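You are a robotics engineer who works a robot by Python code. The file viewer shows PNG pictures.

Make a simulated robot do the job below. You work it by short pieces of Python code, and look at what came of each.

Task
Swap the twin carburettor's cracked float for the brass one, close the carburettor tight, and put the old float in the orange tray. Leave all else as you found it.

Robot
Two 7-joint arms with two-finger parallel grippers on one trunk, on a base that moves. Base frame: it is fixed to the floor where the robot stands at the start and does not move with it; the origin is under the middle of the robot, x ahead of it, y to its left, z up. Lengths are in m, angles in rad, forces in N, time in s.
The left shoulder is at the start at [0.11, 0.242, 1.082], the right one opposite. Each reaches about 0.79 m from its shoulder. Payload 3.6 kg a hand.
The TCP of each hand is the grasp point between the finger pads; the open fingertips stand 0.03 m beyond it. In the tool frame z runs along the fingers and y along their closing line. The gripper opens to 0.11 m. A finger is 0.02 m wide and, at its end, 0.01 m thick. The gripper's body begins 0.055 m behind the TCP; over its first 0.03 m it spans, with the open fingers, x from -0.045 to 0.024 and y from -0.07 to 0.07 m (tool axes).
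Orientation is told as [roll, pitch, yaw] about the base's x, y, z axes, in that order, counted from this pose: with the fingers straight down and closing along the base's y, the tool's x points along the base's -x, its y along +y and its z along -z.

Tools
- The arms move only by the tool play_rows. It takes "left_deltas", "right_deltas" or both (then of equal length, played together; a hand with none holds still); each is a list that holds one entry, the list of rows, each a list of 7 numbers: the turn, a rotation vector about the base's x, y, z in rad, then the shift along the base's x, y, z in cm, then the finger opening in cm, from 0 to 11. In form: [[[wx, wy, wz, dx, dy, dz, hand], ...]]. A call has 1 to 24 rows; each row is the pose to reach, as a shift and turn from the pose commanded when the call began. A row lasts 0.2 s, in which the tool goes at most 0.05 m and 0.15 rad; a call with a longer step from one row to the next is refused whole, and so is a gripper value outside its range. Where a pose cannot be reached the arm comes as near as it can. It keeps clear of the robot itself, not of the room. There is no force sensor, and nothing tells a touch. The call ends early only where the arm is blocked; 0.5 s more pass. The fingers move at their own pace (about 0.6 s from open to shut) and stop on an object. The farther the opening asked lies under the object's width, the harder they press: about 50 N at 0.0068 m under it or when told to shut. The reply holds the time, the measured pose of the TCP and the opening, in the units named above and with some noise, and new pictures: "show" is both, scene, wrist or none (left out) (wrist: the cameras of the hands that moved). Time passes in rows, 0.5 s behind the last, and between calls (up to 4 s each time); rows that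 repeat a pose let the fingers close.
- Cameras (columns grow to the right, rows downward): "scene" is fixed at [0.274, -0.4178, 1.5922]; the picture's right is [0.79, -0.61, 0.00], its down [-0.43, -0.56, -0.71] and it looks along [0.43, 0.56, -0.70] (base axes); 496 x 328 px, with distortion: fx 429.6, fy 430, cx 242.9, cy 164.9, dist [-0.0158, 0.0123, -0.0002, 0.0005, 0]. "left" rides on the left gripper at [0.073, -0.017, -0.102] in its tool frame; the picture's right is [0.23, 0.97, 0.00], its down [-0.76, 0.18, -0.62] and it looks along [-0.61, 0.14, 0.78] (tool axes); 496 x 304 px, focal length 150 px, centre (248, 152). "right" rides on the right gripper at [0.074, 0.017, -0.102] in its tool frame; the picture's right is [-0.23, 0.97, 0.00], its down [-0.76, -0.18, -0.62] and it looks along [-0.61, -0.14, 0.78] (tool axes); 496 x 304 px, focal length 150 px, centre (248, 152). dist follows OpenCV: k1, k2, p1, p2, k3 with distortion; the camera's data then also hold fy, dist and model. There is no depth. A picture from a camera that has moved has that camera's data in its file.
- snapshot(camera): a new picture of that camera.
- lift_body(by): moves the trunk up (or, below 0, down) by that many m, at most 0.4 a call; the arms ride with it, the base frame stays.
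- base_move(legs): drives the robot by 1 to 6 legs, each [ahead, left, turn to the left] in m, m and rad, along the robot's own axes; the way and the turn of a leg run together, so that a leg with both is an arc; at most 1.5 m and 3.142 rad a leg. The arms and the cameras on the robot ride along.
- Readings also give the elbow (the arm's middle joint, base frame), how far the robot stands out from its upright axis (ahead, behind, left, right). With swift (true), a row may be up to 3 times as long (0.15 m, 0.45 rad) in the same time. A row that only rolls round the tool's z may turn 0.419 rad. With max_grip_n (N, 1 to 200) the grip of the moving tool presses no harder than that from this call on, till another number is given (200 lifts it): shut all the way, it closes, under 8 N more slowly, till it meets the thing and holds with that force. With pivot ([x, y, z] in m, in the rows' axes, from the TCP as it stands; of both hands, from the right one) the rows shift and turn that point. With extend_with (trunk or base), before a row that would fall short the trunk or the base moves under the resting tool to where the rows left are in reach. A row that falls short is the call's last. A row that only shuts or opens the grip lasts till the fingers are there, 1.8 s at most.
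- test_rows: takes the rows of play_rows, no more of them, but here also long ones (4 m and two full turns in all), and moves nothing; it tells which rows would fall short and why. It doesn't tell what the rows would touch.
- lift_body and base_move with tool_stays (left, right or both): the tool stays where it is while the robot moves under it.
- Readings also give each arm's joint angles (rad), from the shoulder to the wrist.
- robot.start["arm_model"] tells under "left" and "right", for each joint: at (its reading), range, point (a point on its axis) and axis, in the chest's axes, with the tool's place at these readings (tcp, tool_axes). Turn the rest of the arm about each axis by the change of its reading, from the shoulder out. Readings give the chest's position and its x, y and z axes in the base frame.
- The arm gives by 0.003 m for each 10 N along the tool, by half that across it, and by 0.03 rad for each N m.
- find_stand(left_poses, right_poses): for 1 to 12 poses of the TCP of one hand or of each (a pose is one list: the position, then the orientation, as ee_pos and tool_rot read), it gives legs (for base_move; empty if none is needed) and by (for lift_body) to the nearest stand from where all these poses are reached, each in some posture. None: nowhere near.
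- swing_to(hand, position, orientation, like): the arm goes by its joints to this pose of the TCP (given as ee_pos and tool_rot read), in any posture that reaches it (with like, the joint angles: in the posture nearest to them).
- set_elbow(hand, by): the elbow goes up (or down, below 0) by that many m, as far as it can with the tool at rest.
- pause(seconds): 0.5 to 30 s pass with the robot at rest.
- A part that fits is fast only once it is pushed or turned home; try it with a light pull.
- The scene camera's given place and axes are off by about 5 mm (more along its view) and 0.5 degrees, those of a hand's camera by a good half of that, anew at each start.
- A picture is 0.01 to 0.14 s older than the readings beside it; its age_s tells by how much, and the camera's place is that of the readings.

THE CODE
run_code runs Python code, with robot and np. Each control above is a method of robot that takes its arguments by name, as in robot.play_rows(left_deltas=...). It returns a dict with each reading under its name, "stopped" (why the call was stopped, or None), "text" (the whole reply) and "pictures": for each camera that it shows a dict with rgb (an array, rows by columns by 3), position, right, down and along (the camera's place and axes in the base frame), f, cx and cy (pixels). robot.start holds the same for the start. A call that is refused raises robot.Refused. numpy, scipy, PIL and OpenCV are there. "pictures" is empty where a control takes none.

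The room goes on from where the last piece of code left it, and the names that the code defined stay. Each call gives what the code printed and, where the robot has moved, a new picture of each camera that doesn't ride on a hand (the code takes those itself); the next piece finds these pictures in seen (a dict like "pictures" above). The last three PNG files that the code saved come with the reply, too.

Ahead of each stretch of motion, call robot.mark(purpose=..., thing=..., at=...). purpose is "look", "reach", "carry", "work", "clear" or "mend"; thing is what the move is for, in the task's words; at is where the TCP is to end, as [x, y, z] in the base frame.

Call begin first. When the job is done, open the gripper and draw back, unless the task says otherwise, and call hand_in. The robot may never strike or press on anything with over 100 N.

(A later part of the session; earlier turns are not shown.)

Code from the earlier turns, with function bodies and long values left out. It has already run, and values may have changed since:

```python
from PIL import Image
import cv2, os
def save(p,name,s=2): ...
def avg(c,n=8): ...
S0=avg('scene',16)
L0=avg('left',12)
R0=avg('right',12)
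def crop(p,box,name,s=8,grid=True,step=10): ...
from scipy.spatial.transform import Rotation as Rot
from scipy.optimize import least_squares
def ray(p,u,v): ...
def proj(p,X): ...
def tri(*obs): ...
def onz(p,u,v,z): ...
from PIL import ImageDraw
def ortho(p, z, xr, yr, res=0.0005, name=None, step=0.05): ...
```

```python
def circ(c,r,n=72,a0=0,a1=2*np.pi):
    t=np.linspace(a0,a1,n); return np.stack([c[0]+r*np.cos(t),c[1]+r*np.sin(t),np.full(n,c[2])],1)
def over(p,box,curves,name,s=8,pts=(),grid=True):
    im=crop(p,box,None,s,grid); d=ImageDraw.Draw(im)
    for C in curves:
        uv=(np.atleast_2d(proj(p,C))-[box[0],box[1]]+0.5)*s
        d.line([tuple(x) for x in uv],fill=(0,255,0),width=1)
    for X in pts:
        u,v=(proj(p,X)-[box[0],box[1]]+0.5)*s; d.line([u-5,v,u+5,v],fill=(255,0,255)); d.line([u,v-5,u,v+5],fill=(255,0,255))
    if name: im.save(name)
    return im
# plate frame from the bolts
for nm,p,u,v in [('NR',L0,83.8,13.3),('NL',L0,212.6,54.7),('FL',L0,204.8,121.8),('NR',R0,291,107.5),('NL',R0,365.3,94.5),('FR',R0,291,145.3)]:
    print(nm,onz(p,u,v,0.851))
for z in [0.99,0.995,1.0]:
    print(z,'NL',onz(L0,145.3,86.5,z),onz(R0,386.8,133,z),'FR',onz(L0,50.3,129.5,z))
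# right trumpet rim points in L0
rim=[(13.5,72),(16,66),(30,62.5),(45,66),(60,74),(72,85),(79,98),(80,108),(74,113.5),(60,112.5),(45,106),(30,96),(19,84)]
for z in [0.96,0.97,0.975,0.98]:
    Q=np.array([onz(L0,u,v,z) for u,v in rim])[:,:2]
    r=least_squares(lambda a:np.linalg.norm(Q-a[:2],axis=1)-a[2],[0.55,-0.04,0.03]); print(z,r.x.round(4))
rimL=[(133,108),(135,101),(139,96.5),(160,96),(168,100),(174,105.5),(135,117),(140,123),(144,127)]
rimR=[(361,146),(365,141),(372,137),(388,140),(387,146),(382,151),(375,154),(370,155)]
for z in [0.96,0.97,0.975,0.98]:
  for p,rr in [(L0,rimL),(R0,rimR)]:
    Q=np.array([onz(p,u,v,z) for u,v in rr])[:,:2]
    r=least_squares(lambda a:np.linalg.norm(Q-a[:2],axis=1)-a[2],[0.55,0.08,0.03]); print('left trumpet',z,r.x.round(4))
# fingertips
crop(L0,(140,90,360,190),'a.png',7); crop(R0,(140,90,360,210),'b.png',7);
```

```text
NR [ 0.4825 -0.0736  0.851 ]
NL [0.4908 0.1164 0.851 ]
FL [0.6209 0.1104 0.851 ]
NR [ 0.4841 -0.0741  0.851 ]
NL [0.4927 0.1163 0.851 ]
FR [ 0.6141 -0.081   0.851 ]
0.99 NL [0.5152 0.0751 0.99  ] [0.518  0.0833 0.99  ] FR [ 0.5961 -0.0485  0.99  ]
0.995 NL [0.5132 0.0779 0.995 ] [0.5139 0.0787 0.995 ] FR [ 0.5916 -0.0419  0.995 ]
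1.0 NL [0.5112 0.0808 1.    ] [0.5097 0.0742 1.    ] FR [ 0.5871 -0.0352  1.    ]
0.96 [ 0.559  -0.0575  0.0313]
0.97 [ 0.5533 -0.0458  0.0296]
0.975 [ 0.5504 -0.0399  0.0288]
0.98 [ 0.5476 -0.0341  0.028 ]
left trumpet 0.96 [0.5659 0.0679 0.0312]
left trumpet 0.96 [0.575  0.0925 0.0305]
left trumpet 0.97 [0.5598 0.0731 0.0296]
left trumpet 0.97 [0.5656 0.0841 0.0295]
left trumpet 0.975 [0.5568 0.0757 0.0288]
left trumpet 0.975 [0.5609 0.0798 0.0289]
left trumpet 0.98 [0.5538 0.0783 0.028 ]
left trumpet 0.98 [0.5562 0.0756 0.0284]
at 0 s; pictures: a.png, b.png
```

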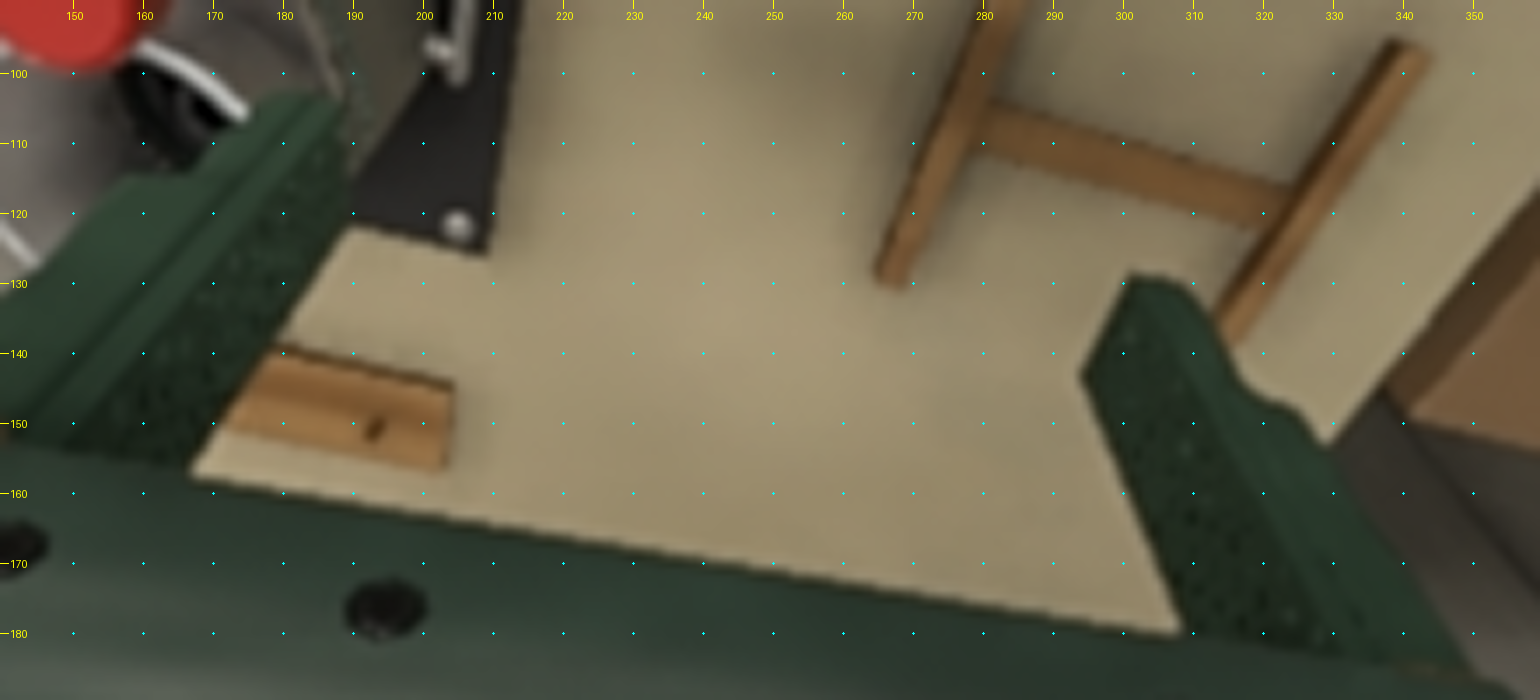

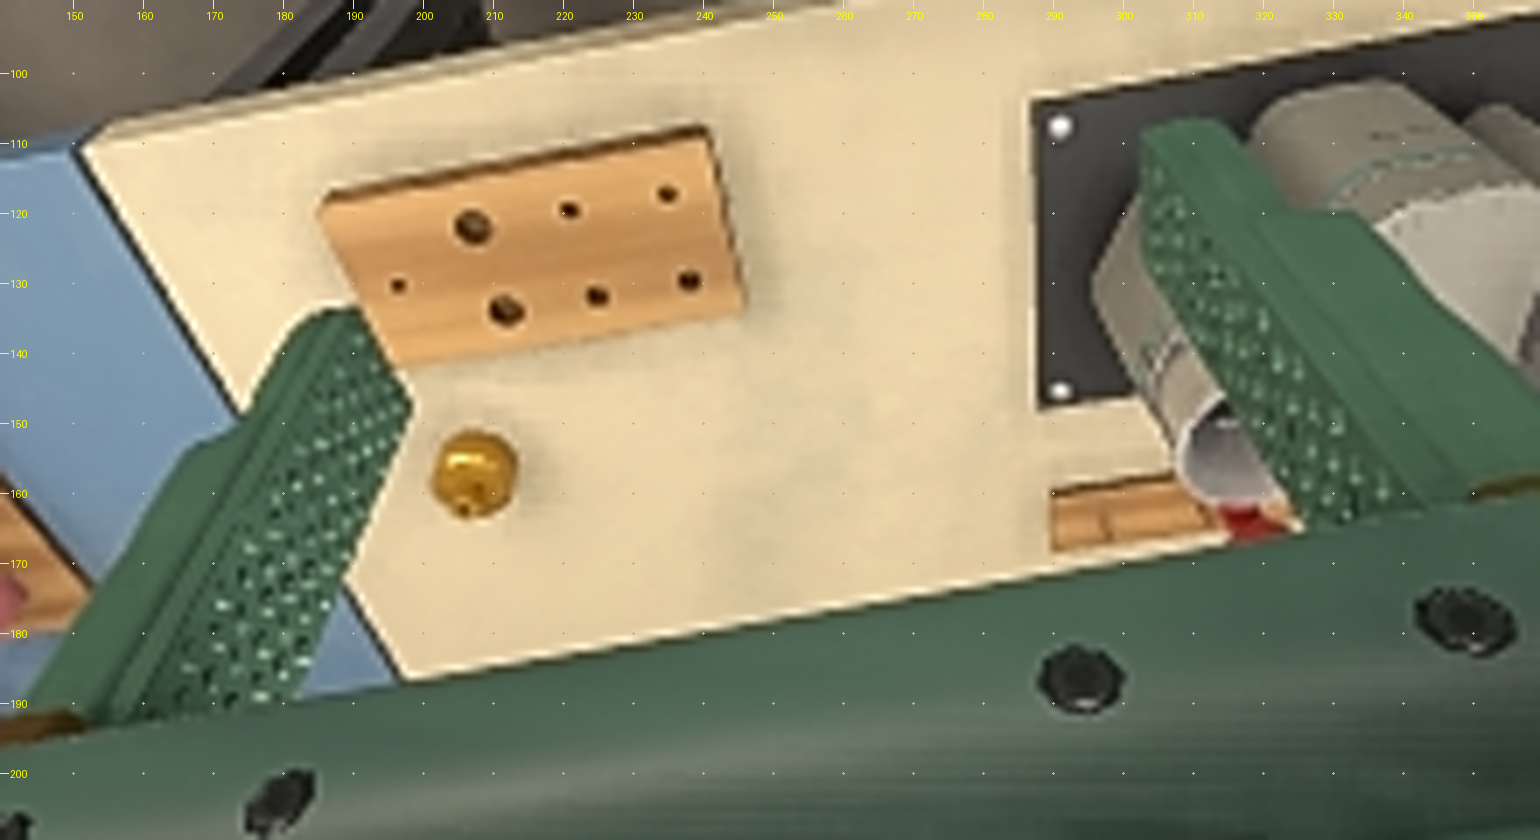

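```python
T0=np.diag([-1.,1,-1])
def Rtool(rpy): return Rot.from_euler('xyz',rpy).as_matrix()@T0
CAM={}
def cam_in_tool(p,pos,rpy):
    R=Rtool(rpy)
    return dict(position=R.T@(p['position']-pos),right=R.T@p['right'],down=R.T@p['down'],along=R.T@p['along'],f=p['f'],cx=p['cx'],cy=p['cy'])
r=robot.snapshot(camera='left'); print(r.keys()); print(r['text'])
st=robot.start
for h,p in [('left',L0),('right',R0)]:
    c=cam_in_tool(p,np.array(st[h+'_ee_pos']),st[h+'_tool_rot']); CAM[h]=c; print(h,c)
    for y in(-0.055,0.055):
        for x in (0.01,-0.01): print(x,y,proj(c,np.array([x,y,0.03])).round(1))
a=np.array([robot.snapshot(camera='left')['pictures']['left']['position'] for i in range(10)]); print(a.mean(0),a.std(0))
a=np.array([robot.snapshot(camera='left')['pictures']['left']['along'] for i in range(10)]); print(a.mean(0),a.std(0))
```

```text
dict_keys(['stopped', 'text', 'taken', 'pictures'])
taken
left {'position': array([ 0.07401796, -0.01792599, -0.1029    ]), 'right': array([ 0.22832659,  0.97352881, -0.0016    ]), 'down': array([-0.76267822,  0.17783741, -0.6219    ]), 'along': array([-0.6052436 ,  0.14329483,  0.7831    ]), 'f': 149.7, 'cx': 248.0, 'cy': 152.0}
0.01 -0.055 [192.6 108. ]
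-0.01 -0.055 [192.5 126.8]
0.01 0.055 [302.9 131.6]
-0.01 0.055 [294.7 146.9]
right {'position': array([ 0.07402582,  0.01882283, -0.10337103]), 'right': array([-0.22722623,  0.97382697, -0.00122828]), 'down': array([-0.76163369, -0.17846015, -0.62284636]), 'along': array([-0.60670729, -0.14061267,  0.78232915]), 'f': 149.7, 'cx': 248.0, 'cy': 152.0}
0.01 -0.055 [191.9 131.4]
-0.01 -0.055 [200.2 146.7]
0.01 0.055 [301.8 107.8]
-0.01 0.055 [302.  126.6]
[0.4492 0.1678 1.1527] [0.00000000e+00 2.77555756e-17 2.22044605e-16]
[ 0.6051  0.1439 -0.7831] [1.11022302e-16 2.77555756e-17 0.00000000e+00]
at 0 s; pictures: none, as the robot has not moved
```

```python
ortho(R0,0.0,(0.1,0.9),(-0.8,0.8),0.0012,'a.png',step=0.1)
CC=np.array([0.5523,0.018]); CY=np.radians(-2.56)
def cl(x,y,z): 
    return np.array([CC[0]+x*np.cos(CY)-y*np.sin(CY),CC[1]+x*np.sin(CY)+y*np.cos(CY),z])
def pose(p,yaw=0): return [float(x) for x in p]+[0,0,float(yaw)]
Lp=[pose(cl(-.042,.058,1.01)),pose(cl(.042,.058,1.06)),pose([0.712,0.085,0.94]),pose([0.712,0.035,1.05]),pose([0.557,0.31,0.9])]
Rp=[pose(cl(-.042,-.058,1.01)),pose(cl(.042,-.058,1.06)),pose([0.707,-0.015,0.94]),pose([0.707,-0.015,1.05]),pose([0.494,-0.362,0.9]),pose([0.595,-0.368,0.88]),pose(cl(0.045,0,0.93))]
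print(robot.find_stand(left_poses=Lp,right_poses=Rp))
print(robot.find_stand(left_poses=Lp,right_poses=Rp+[pose([0.84,-0.34,0.89])]))
print(robot.find_stand(left_poses=Lp+Rp[:4]))
print(robot.find_stand(right_poses=Lp[:4]+Rp))
```

```text
{'stopped': None, 'text': 'legs: [[0.15, 0.0, 0.0]]\nby: 0.0', 'legs': [[0.15, 0.0, 0.0]], 'by': 0.0, 'pictures': {}}
{'stopped': None, 'text': 'legs: [[0.15, 0.0, 0.0]]\nby: -0.1', 'legs': [[0.15, 0.0, 0.0]], 'by': -0.1, 'pictures': {}}
{'stopped': None, 'text': 'legs: [[0.15, -0.15, 0.0]]\nby: 0.0', 'legs': [[0.15, -0.15, 0.0]], 'by': 0.0, 'pictures': {}}
{'stopped': None, 'text': 'legs: [[0.15, 0.15, 0.0]]\nby: 0.0', 'legs': [[0.15, 0.15, 0.0]], 'by': 0.0, 'pictures': {}}
at 0 s; pictures: scene, a.png
```

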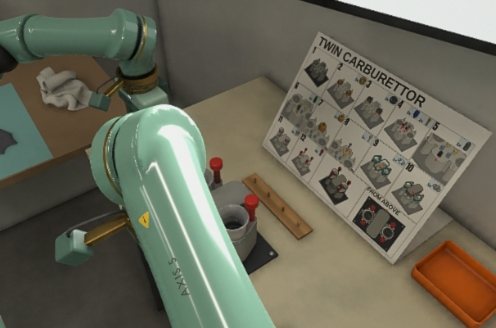

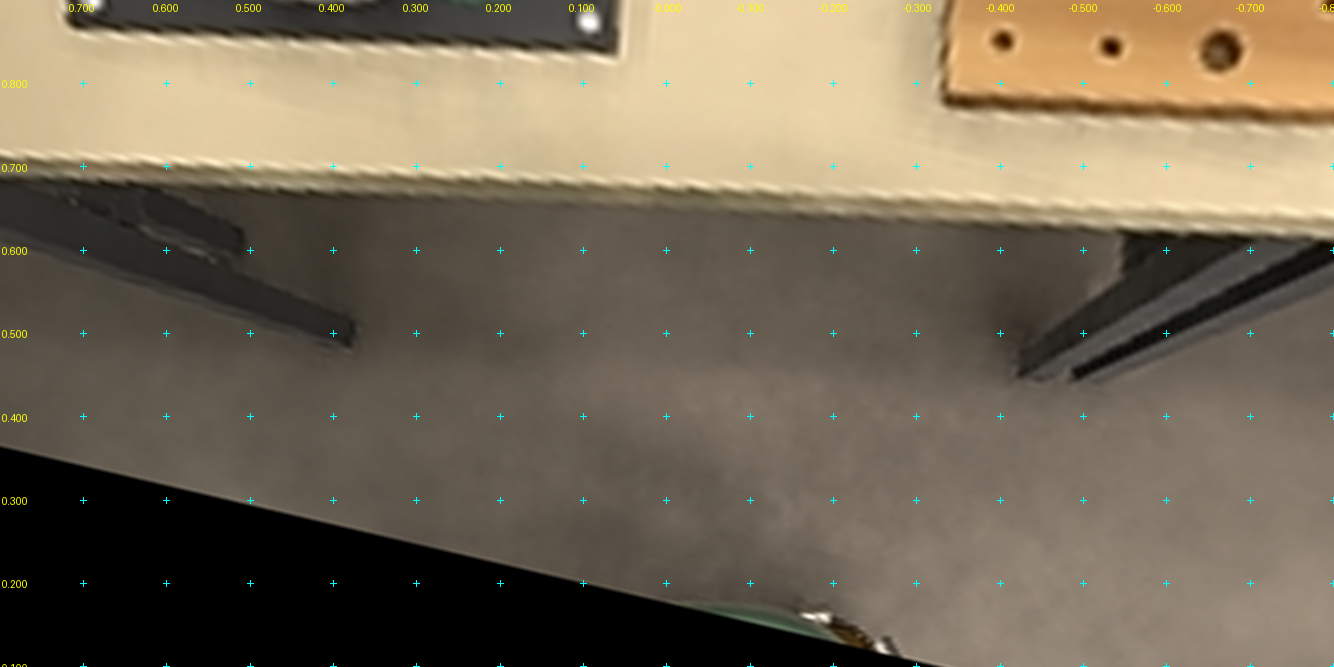

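```python
LOG=[]
robot.mark(purpose='reach',thing='twin carburettor',at=[0.653,0.186,1.05])
r=robot.base_move(legs=[[0.13,0,0]]); LOG.append(r); print(r['text'])
L1=avg('left',8); R1=avg('right',8); S1=avg('scene',8)
for p in (L1,R1): print({k:v for k,v in p.items() if k!='rgb'})
save(L1,'a.png',3); save(R1,'b.png',3)
```

```text
clock: 2.4
left_ee_pos: [0.6554, 0.1849, 1.0496]
left_tool_rot: [-0.001, 0.002, 0.001]
left_finger_gap: 0.11
left_joint angles: [2.227, 0.668, -1.618, 1.674, 2.662, -2.161, 1.778]
left_elbow: [0.4843, 0.4115, 1.1834]
right_ee_pos: [0.5072, -0.1701, 1.1457]
right_tool_rot: [-0.001, 0.004, -0.001]
right_finger_gap: 0.1101
right_joint angles: [2.545, 0.754, -1.515, 2.0, -1.684, 2.297, -2.623]
right_elbow: [0.4282, -0.4346, 1.2462]
trunk travel left (down, up): [-0.2, 0.563]
robot x, y, heading: [0.1332, 0.0016, -0.002]
stands out: [0.579, 0.276, 0.478, 0.497]
chest position: [0.224, -0.0004, 1.0874]
chest axes: [[0.9675, 0.0, -0.2529], [0.0, 1.0, 0.0], [0.2529, 0.0, 0.9675]]
{'position': array([0.5821, 0.1679, 1.1531]), 'right': array([-0.2283,  0.9736,  0.001 ]), 'down': array([0.7628, 0.1782, 0.6216]), 'along': array([ 0.6051,  0.1427, -0.7833]), 'f': 149.7, 'cx': 248.0, 'cy': 152.0, 'age_s': 0.039}
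{'position': array([ 0.4337, -0.1526,  1.2486]), 'right': array([ 2.269e-01,  9.739e-01, -2.000e-04]), 'down': array([ 0.7633, -0.1777,  0.6211]), 'along': array([ 0.6048, -0.141 , -0.7837]), 'f': 149.7, 'cx': 248.0, 'cy': 152.0, 'age_s': 0.035}
at 2 s; pictures: scene, a.png, b.png
```

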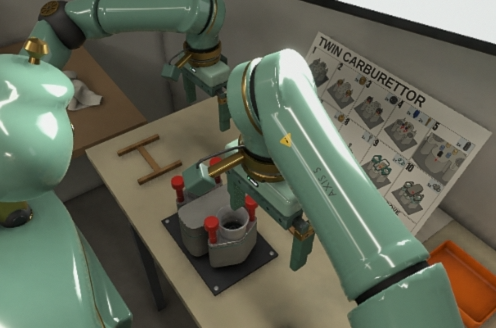

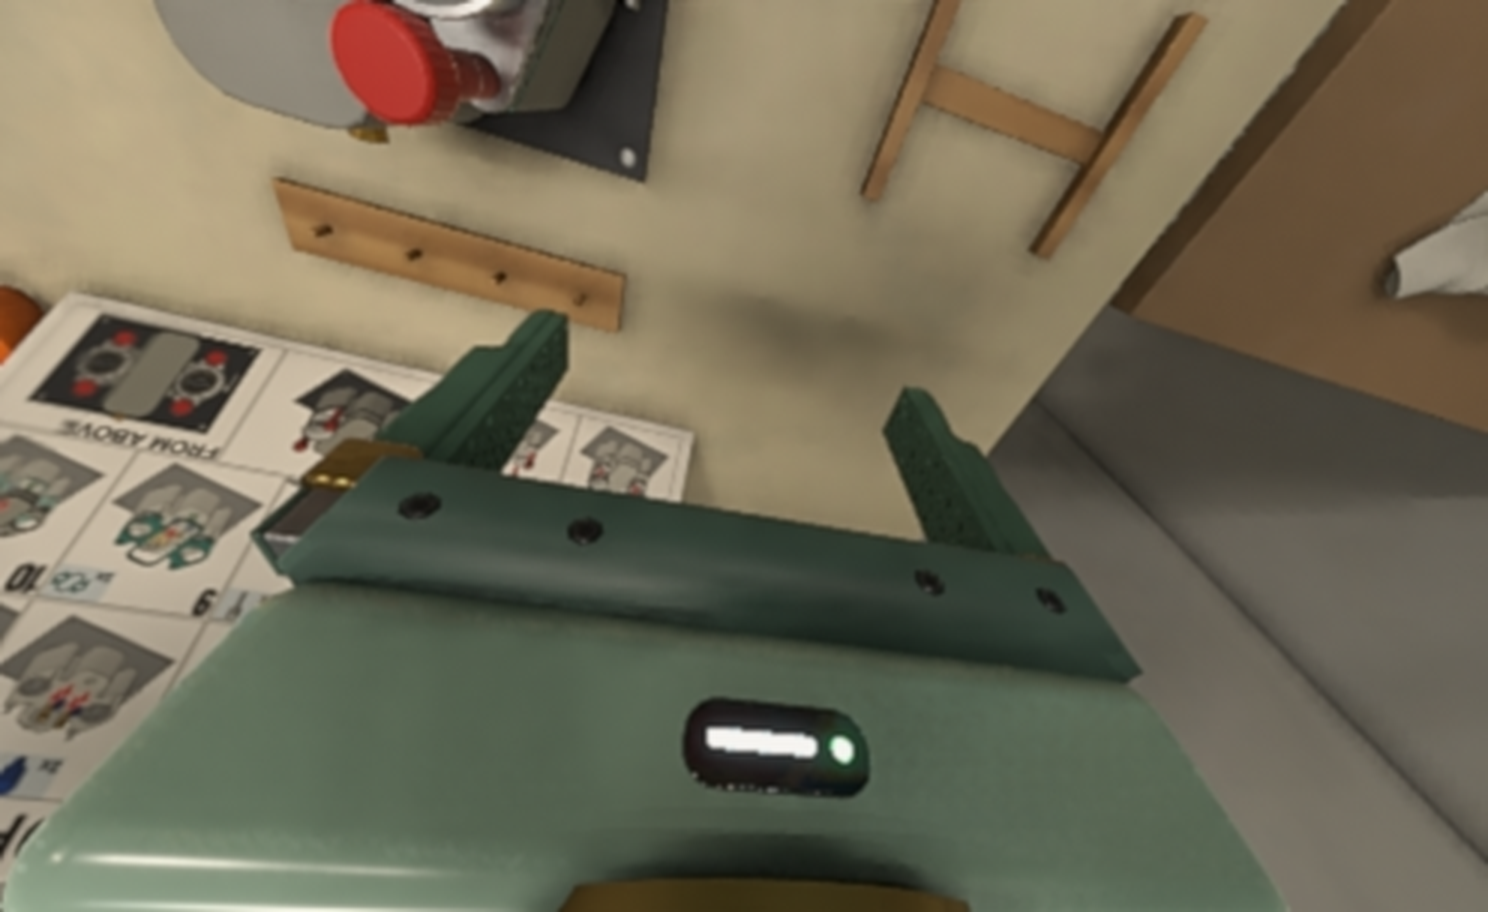

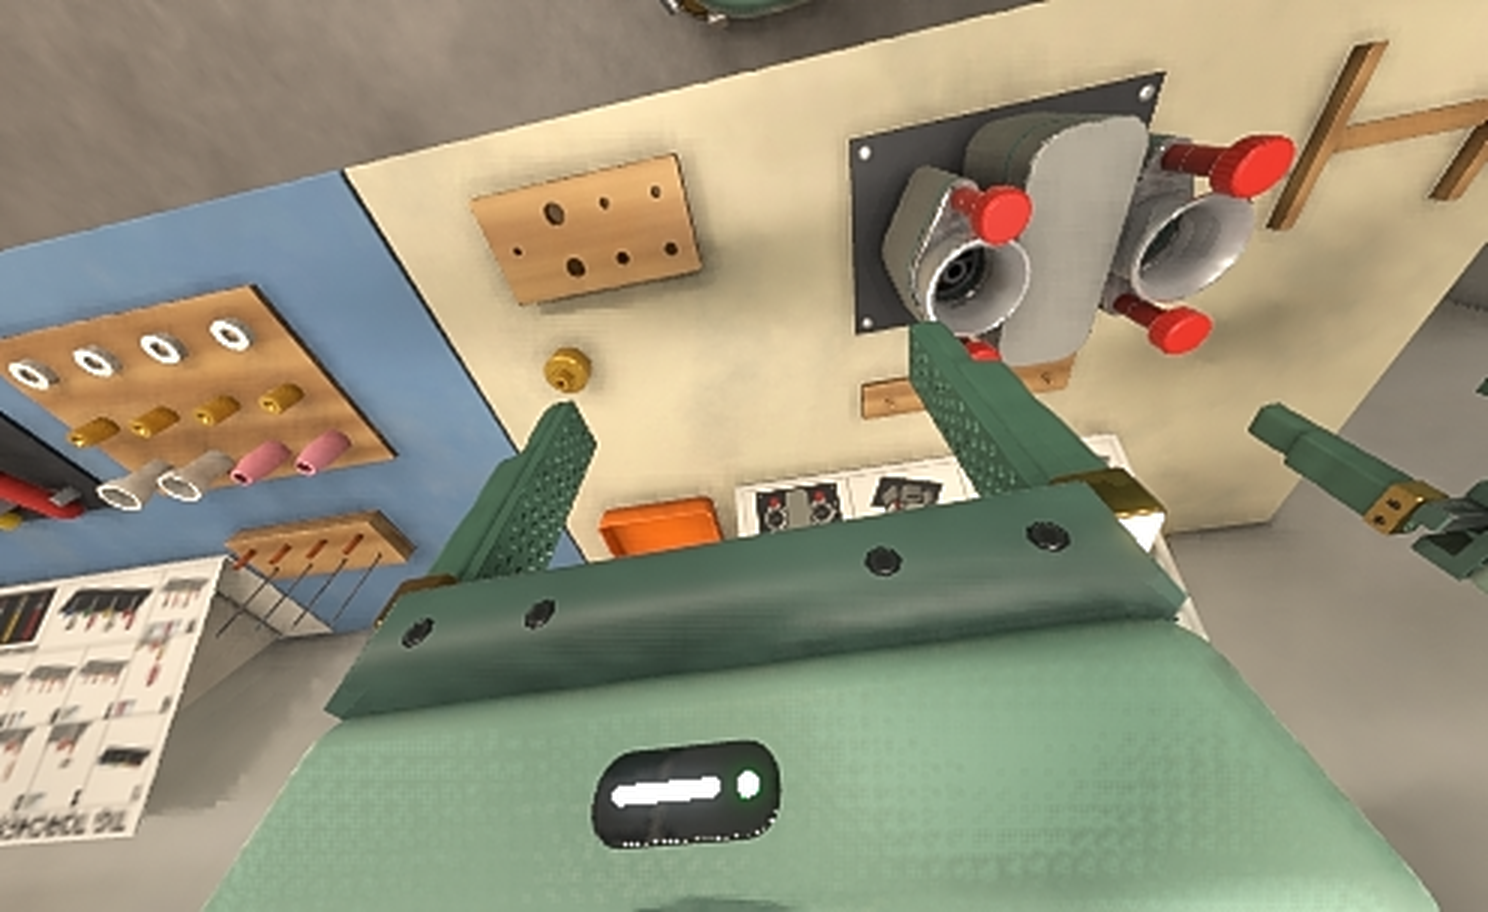

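```python
crop(R1,(270,15,440,145),'a.png',9)
crop(L1,(80,0,230,120),'b.png',10)
crop(S1,(150,160,330,300),'c.png',8);
```

```text
at 2 s; pictures: a.png, b.png, c.png
```

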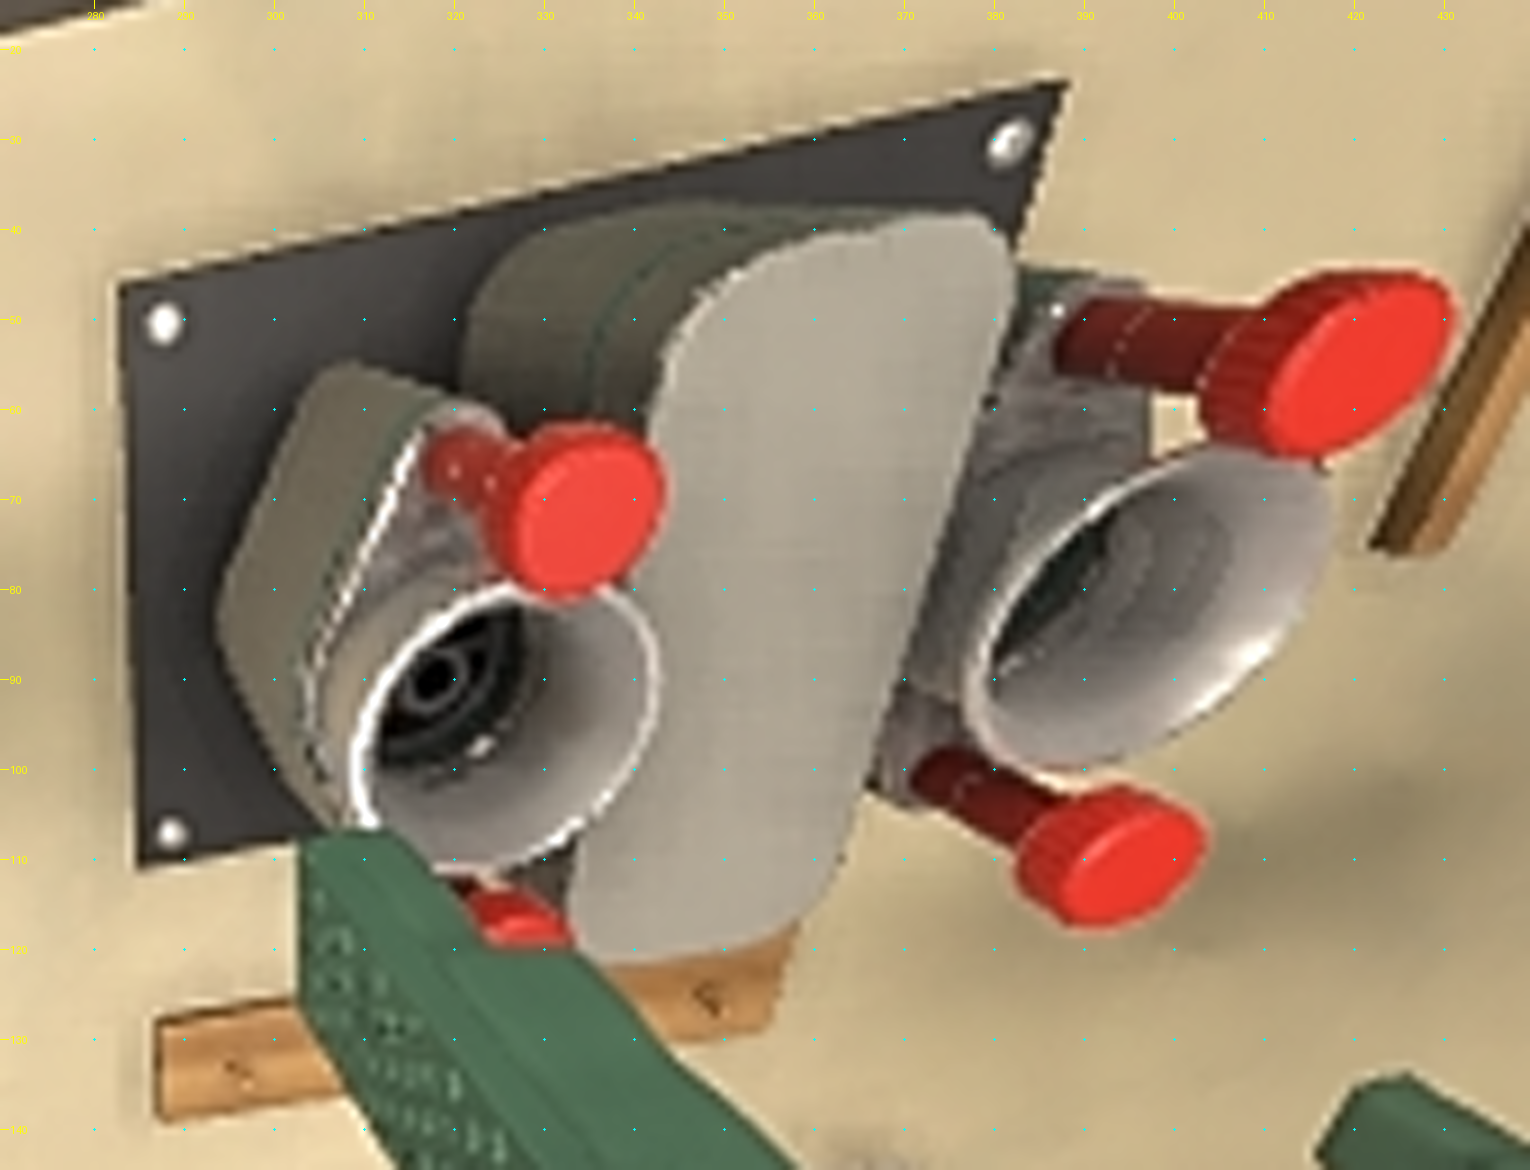

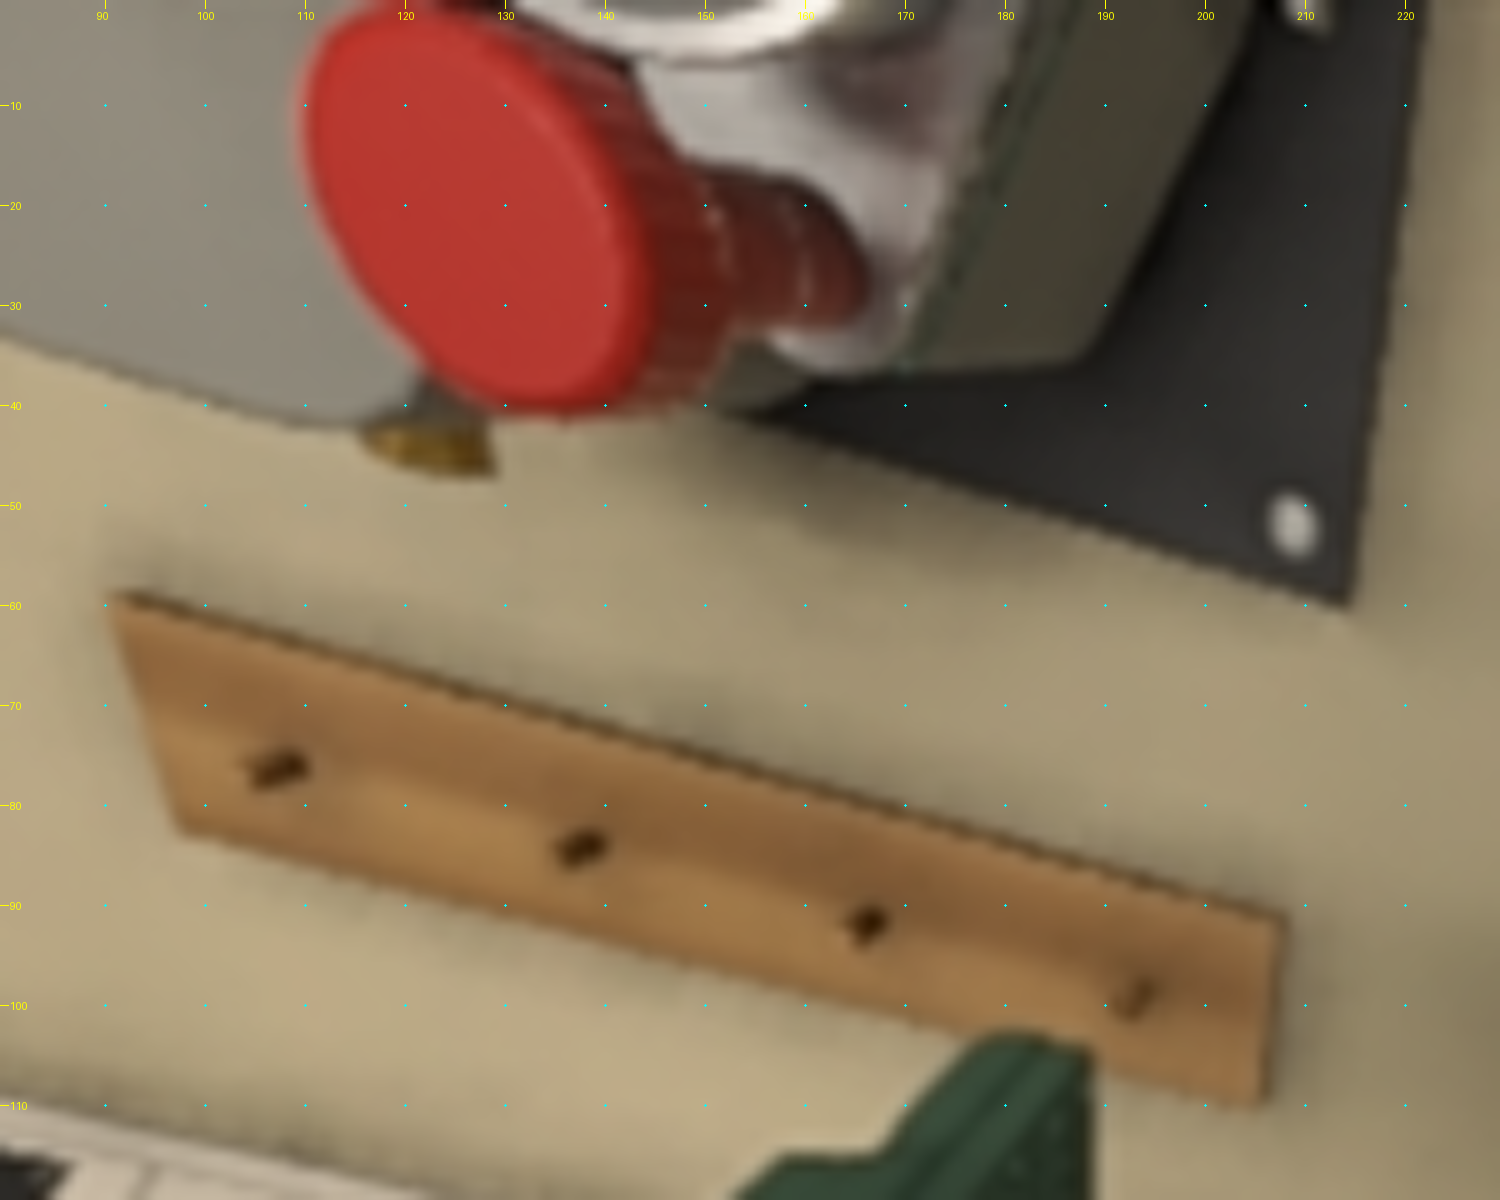

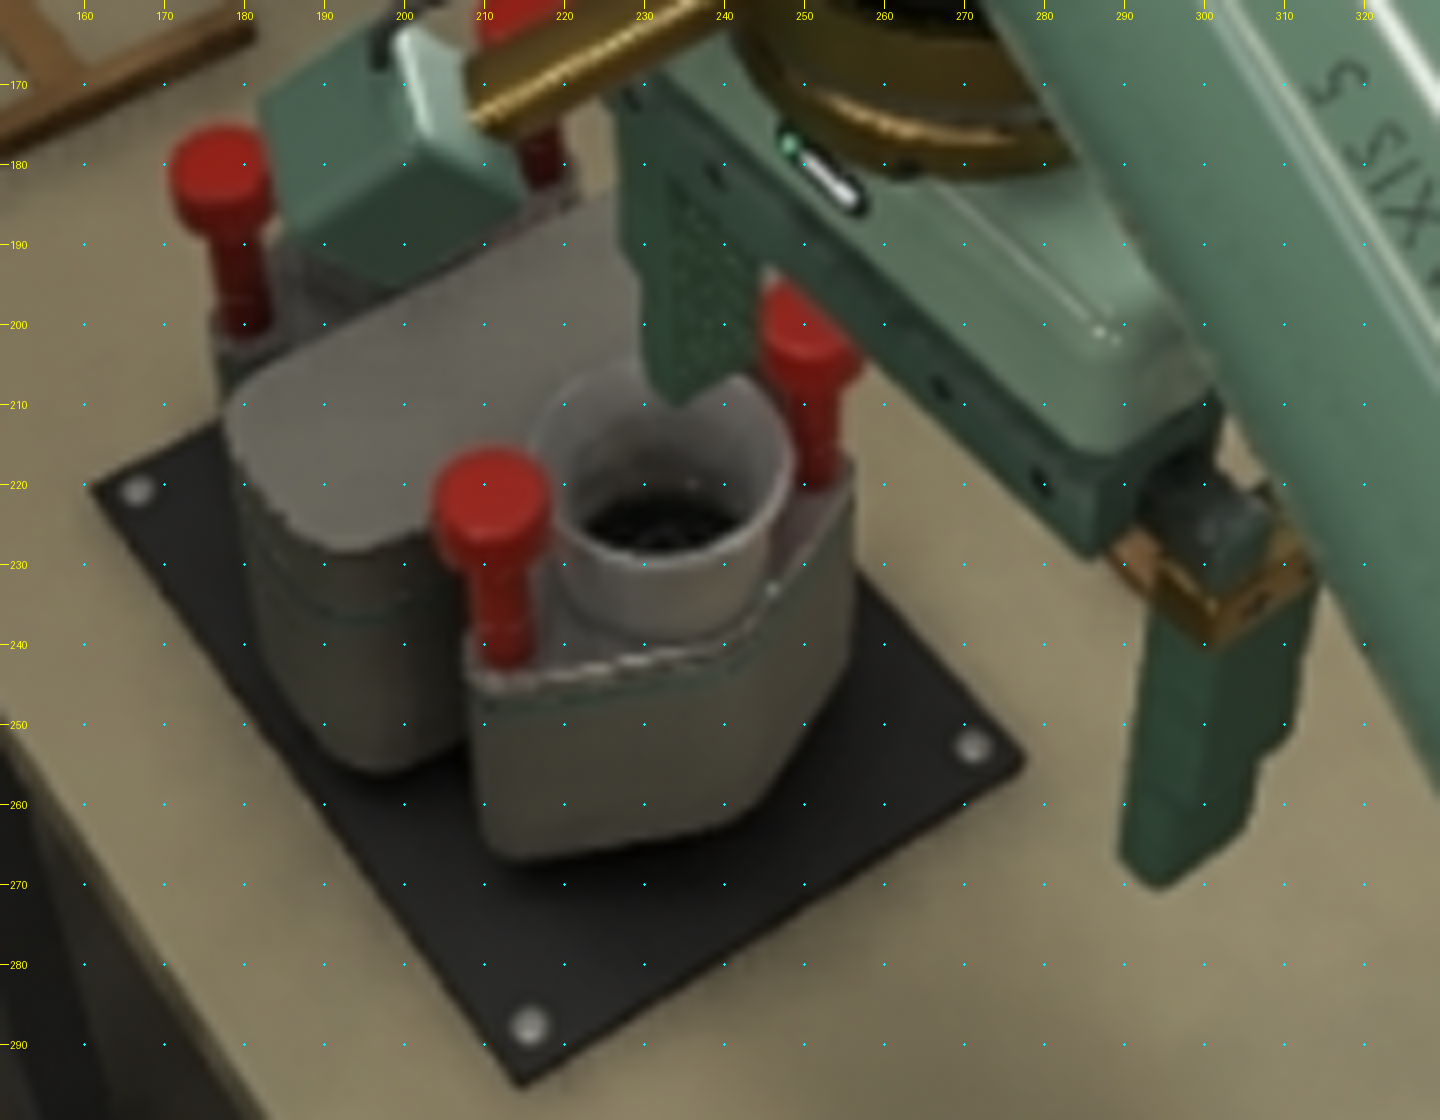

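```python
AM=robot.start['arm_model']
def fk(h,q,rd):
    m=AM[h]; R=np.eye(3); t=np.zeros(3); pts=[]
    for i in range(7):
        a=np.array(m['axis'][i]); a=a/np.linalg.norm(a); p=np.array(m['point'][i])
        pts.append(R@p+t)
        Ri=Rot.from_rotvec(a*(q[i]-m['at'][i])).as_matrix()
        t=t+R@(p-Ri@p); R=R@Ri
    C=np.array(rd['chest axes']).T; c=np.array(rd['chest position'])
    return C@(R@np.array(m['tcp'])+t)+c, C@R@np.array(m['tool_axes']).T, [C@p+c for p in pts]
def ik(h,pos,Rt,q0,rd,w=0.003):
    q0=np.array(q0); lo,hi=np.array(AM[h]['range']).T; lo=lo.copy();hi=hi.copy(); lo[6]=-10;hi[6]=10
    def f(q):
        p,R,_=fk(h,q,rd); return np.r_[p-pos,0.3*Rot.from_matrix(R@Rt.T).as_rotvec(),w*(q-q0)[:6]]
    r=least_squares(f,np.clip(q0,lo+1e-3,hi-1e-3),bounds=(lo,hi)); return r.x,np.linalg.norm(r.fun[:6])
rd=LOG[-1]
for h in ['left','right']:
    print(h,fk(h,rd[h+'_joint angles'],rd)[0],rd[h+'_ee_pos'])
NUT={'NL':cl(-.042,.058,0.9955),'FL':cl(.042,.058,0.9955),'NR':cl(-.042,-.058,0.9955),'FR':cl(.042,-.058,0.9955)}
for h,Ts in [('left',[NUT['NL']+[0,0,.02],NUT['FL']+[0,0,.02],NUT['NR']+[0,0,.02],NUT['FR']+[0,0,.02],[0.712,0.085,0.94],[0.71,0.035,0.94],[0.706,-0.063,0.94],[0.706,-0.063,1.05],[0.557,0.31,0.9]]),('right',[NUT['NR']+[0,0,.02],NUT['FR']+[0,0,.02],[0.708,-0.015,0.94],[0.706,-0.063,0.94],cl(0.045,0,0.93),[0.494,-0.362,0.9],[0.595,-0.368,0.88],[0.83,-0.34,0.89]])]:
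    for T in Ts:
        q,e=ik(h,np.array(T),Rtool([0,0,0]),rd[h+'_joint angles'],rd); print(h,np.round(T,3),q.round(2),round(e,4))
```

```text
left [0.65453915 0.18437252 1.0512211 ] [0.6554, 0.1849, 1.0496]
right [ 0.5070207  -0.17109987  1.14688763] [0.5072, -0.1701, 1.1457]
left [0.513 0.078 1.016] [ 2.16  0.5  -1.47  2.14  2.61 -1.99  2.32] 0.0
left [0.597 0.074 1.016] [ 2.14  0.45 -1.54  1.84  2.56 -2.03  2.08] 0.0
left [ 0.508 -0.038  1.016] [ 2.14  0.12 -1.46  1.87  2.56 -1.97  2.42] 0.0
left [ 0.592 -0.042  1.016] [ 2.13  0.09 -1.53  1.57  2.54 -2.    2.15] 0.0
left [0.712 0.085 0.94 ] [ 1.97  0.35 -1.64  1.4   2.33 -1.92  1.67] 0.0
left [0.71  0.035 0.94 ] [ 1.97  0.21 -1.64  1.3   2.33 -1.91  1.7 ] 0.0
left [ 0.706 -0.063  0.94 ] [ 1.98 -0.11 -1.67  0.99  2.37 -1.89  1.69] 0.0001
left [ 0.706 -0.063  1.05 ] [ 2.18 -0.18 -1.62  0.79  2.64 -2.15  1.73] 0.0002
left [0.557 0.31  0.9  ] [ 1.97  1.25 -1.71  2.21  2.2  -1.87  1.55] 0.0001
right [ 0.508 -0.038  1.016] [ 2.2   0.37 -1.51  2.07 -1.79  1.91 -2.04] 0.0
right [ 0.592 -0.042  1.016] [ 2.19  0.36 -1.6   1.79 -1.85  1.94 -2.34] 0.0
right [ 0.708 -0.015  0.94 ] [ 2.02  0.14 -1.71  1.26 -1.94  1.84 -2.63] 0.0001
right [ 0.706 -0.063  0.94 ] [ 2.02  0.29 -1.72  1.39 -1.95  1.84 -2.64] 0.0
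right [0.597 0.016 0.93 ] [ 2.02  0.18 -1.67  1.7  -1.95  1.79 -2.2 ] 0.0
right [ 0.494 -0.362  0.9  ] [ 2.17  1.55 -1.89  2.38 -2.17  1.93 -2.94] 0.0001
right [ 0.595 -0.368  0.88 ] [ 2.07  1.28 -1.89  2.   -2.09  1.76 -2.97] 0.0
right [ 0.83 -0.34  0.89] [ 1.88  0.41 -1.79  0.52 -1.95  1.83 -3.62] 0.0004
at 2 s; pictures: none, as the robot has not moved
```

```python
CMD={'left':dict(p=np.array([0.6552,0.1849,1.0503]),e=np.zeros(3),g=11.0),'right':dict(p=np.array([0.5073,-0.1700,1.1462]),e=np.zeros(3),g=11.0)}
def Rb(e): return Rot.from_euler('xyz',e)
def seg(a,b,n=None,v=0.035,w=0.14,ease=True):
    "states (p,e,g) from a to b, a left out"
    d=np.linalg.norm(b[0]-a[0]); t=np.linalg.norm(b[1]-a[1])
    k=1.3 if ease else 1.0
    if n is None: n=max(1,int(np.ceil(k*max(d/v,t/w)-1e-6)))
    s=np.arange(1,n+1)/n
    if ease and n>2: s=s-0.3*np.sin(2*np.pi*s)/(2*np.pi)
    return [(a[0]+(b[0]-a[0])*x,a[1]+(b[1]-a[1])*x,a[2]+(b[2]-a[2])*x) for x in s]
def cur(h): c=CMD[h]; return (c['p'].copy(),c['e'].copy(),c['g'])
def stt(h,p=None,yaw=None,g=None,e=None,dz=0,base=None):
    c=base if base is not None else cur(h)
    P_=np.array(c[0] if p is None else p,float)+[0,0,dz]; E=np.array(c[1] if e is None else e,float)
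    if yaw is not None: E[2]=yaw
    return (P_,E,c[2] if g is None else g)
def rows_of(h,states):
    c=CMD[h]; out=[]; prev=np.zeros(3)
    for p,e,g in states:
        rv=(Rb(e)*Rb(c['e']).inv()).as_rotvec(); a=np.linalg.norm(rv)
        if a>1e-9:
            cands=[rv/a*(a+2*np.pi*k) for k in(-1,0,1)]; rv=min(cands,key=lambda x:np.linalg.norm(x-prev))
        prev=rv
        out.append([float(x) for x in rv]+[float(x) for x in (p-c['p'])*100]+[float(np.clip(g,0,11))])
    return out
HIST=[]
def play(left=None,right=None,quiet=False,**kw):
    S={h:s for h,s in(('left',left),('right',right)) if s}
    n=max(len(s) for s in S.values())
    S={h:list(s)+[s[-1]]*(n-len(s)) for h,s in S.items()}
    for i in range(0,n,24):
        args={h+'_deltas':[rows_of(h,s[i:i+24])] for h,s in S.items()}
        r=robot.play_rows(**args,show='none',**kw); LOG.append(r)
        for h,s in S.items():
            p,e,g=s[i:i+24][-1]; CMD[h]=dict(p=p.copy(),e=e.copy(),g=g)
            dp=(np.array(r[h+'_ee_pos'])-p)*1000; dr=(Rb(r[h+'_tool_rot'])*Rb(e).inv()).as_rotvec()
            HIST.append((h,p.copy(),e.copy(),g,dp,dr,r[h+'_finger_gap']))
            if not quiet: print('t%.1f'%r['clock'],h,'cmd',p.round(4),'yaw %.3f'%e[2],'err mm',dp.round(1),'rot',dr.round(3),'gap',r[h+'_finger_gap'],'q7',r[h+'_joint angles'][6])
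        if r['stopped']: print('STOPPED',r['stopped']); print(r['text']); raise RuntimeError('stopped')
        extra=[l for l in r['text'].split('\n') if not any(l.startswith(k) for k in('clock','left_','right_','trunk travel','robot x','stands out','chest '))]
        if extra: print('TEXT:',extra)
    return r
V={}
def look(h,name=None,n=4):
    p=avg(h,n); p['cam']=h
    if h!='scene': p['cmd']=cur(h); p['rd']=LOG[-1]
    if name: V[name]=p
    return p
for nm,p,c in [('L0',L0,'left'),('R0',R0,'right'),('S0',S0,'scene'),('L1',L1,'left'),('R1',R1,'right'),('S1',S1,'scene')]:
    p['cam']=c; V[nm]=p
L1['cmd']=cur('left'); R1['cmd']=cur('right')
robot.mark(purpose='reach',thing='far left red nut of the carburettor',at=[0.597,0.074,1.013])
play(left=seg(cur('left'),stt('left',[0.625,0.125,1.06],yaw=-2.5,g=4.4),n=8),swift=True)
p=look('left','L2'); save(p,'a.png',3); print(p['position'],p['right'])
```

```text
t4.5 left cmd [0.625 0.125 1.06 ] yaw -2.500 err mm [-0.4  0.  -0.1] rot [ 0.001 -0.001 -0.002] gap 0.0437 q7 -0.332
TEXT: ["left joints allow a turn about the tool's z of: [2.793, -4.014]"]
[0.6734 0.1824 1.1627] [ 7.638e-01 -6.455e-01  3.000e-04]
at 5 s; pictures: scene, a.png
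```

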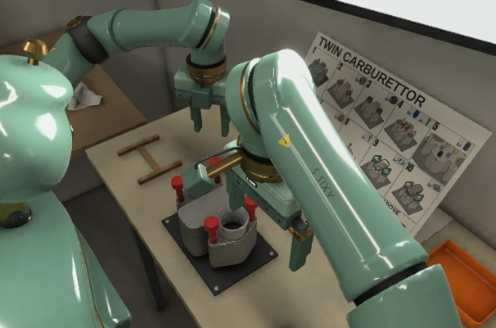

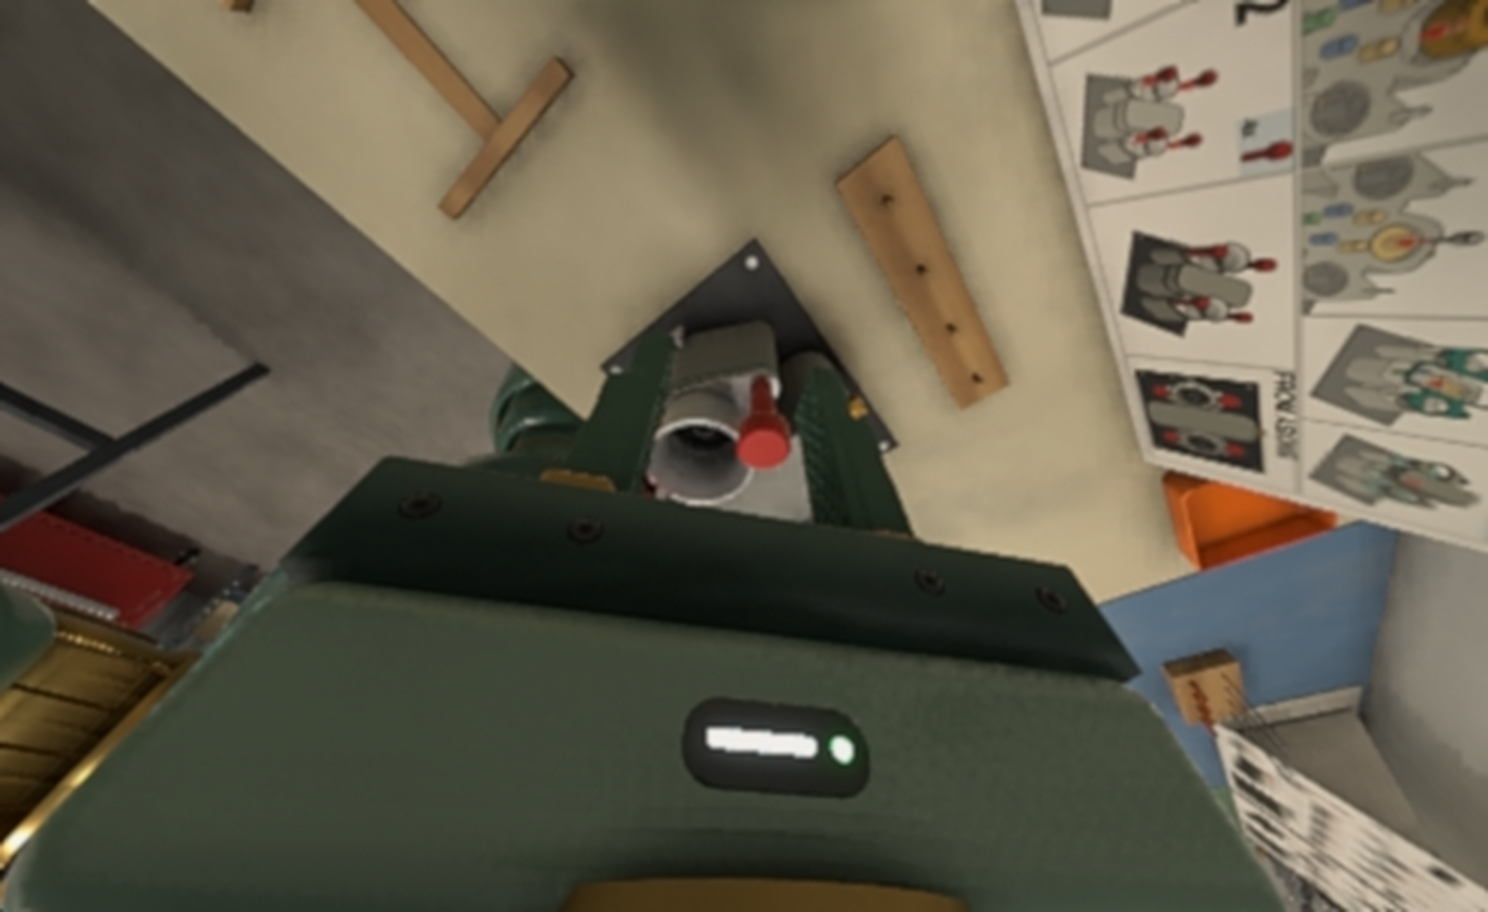

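```python
play(left=seg(cur('left'),stt('left',[0.5968,0.074,1.036],yaw=-4.75),n=7),swift=True)
p=look('left','L3'); save(p,'a.png',3); print(p['position'],p['right'])
look('right','R3'); look('scene','S3')
crop(V['R3'],(300,30,496,170),'b.png',8);
```

```text
t7.1 left cmd [0.5968 0.074  1.036 ] yaw -4.750 err mm [-2.2 -0.4 -0.3] rot [0.    0.004 0.005] gap 0.0437 q7 -2.403
TEXT: ["left joints allow a turn about the tool's z of: [0.873, -6.283]"]
[ 6.0940e-01 -8.0000e-04  1.1394e+00] [-0.9811 -0.1935  0.0013]
at 7 s; pictures: scene, a.png, b.png
```

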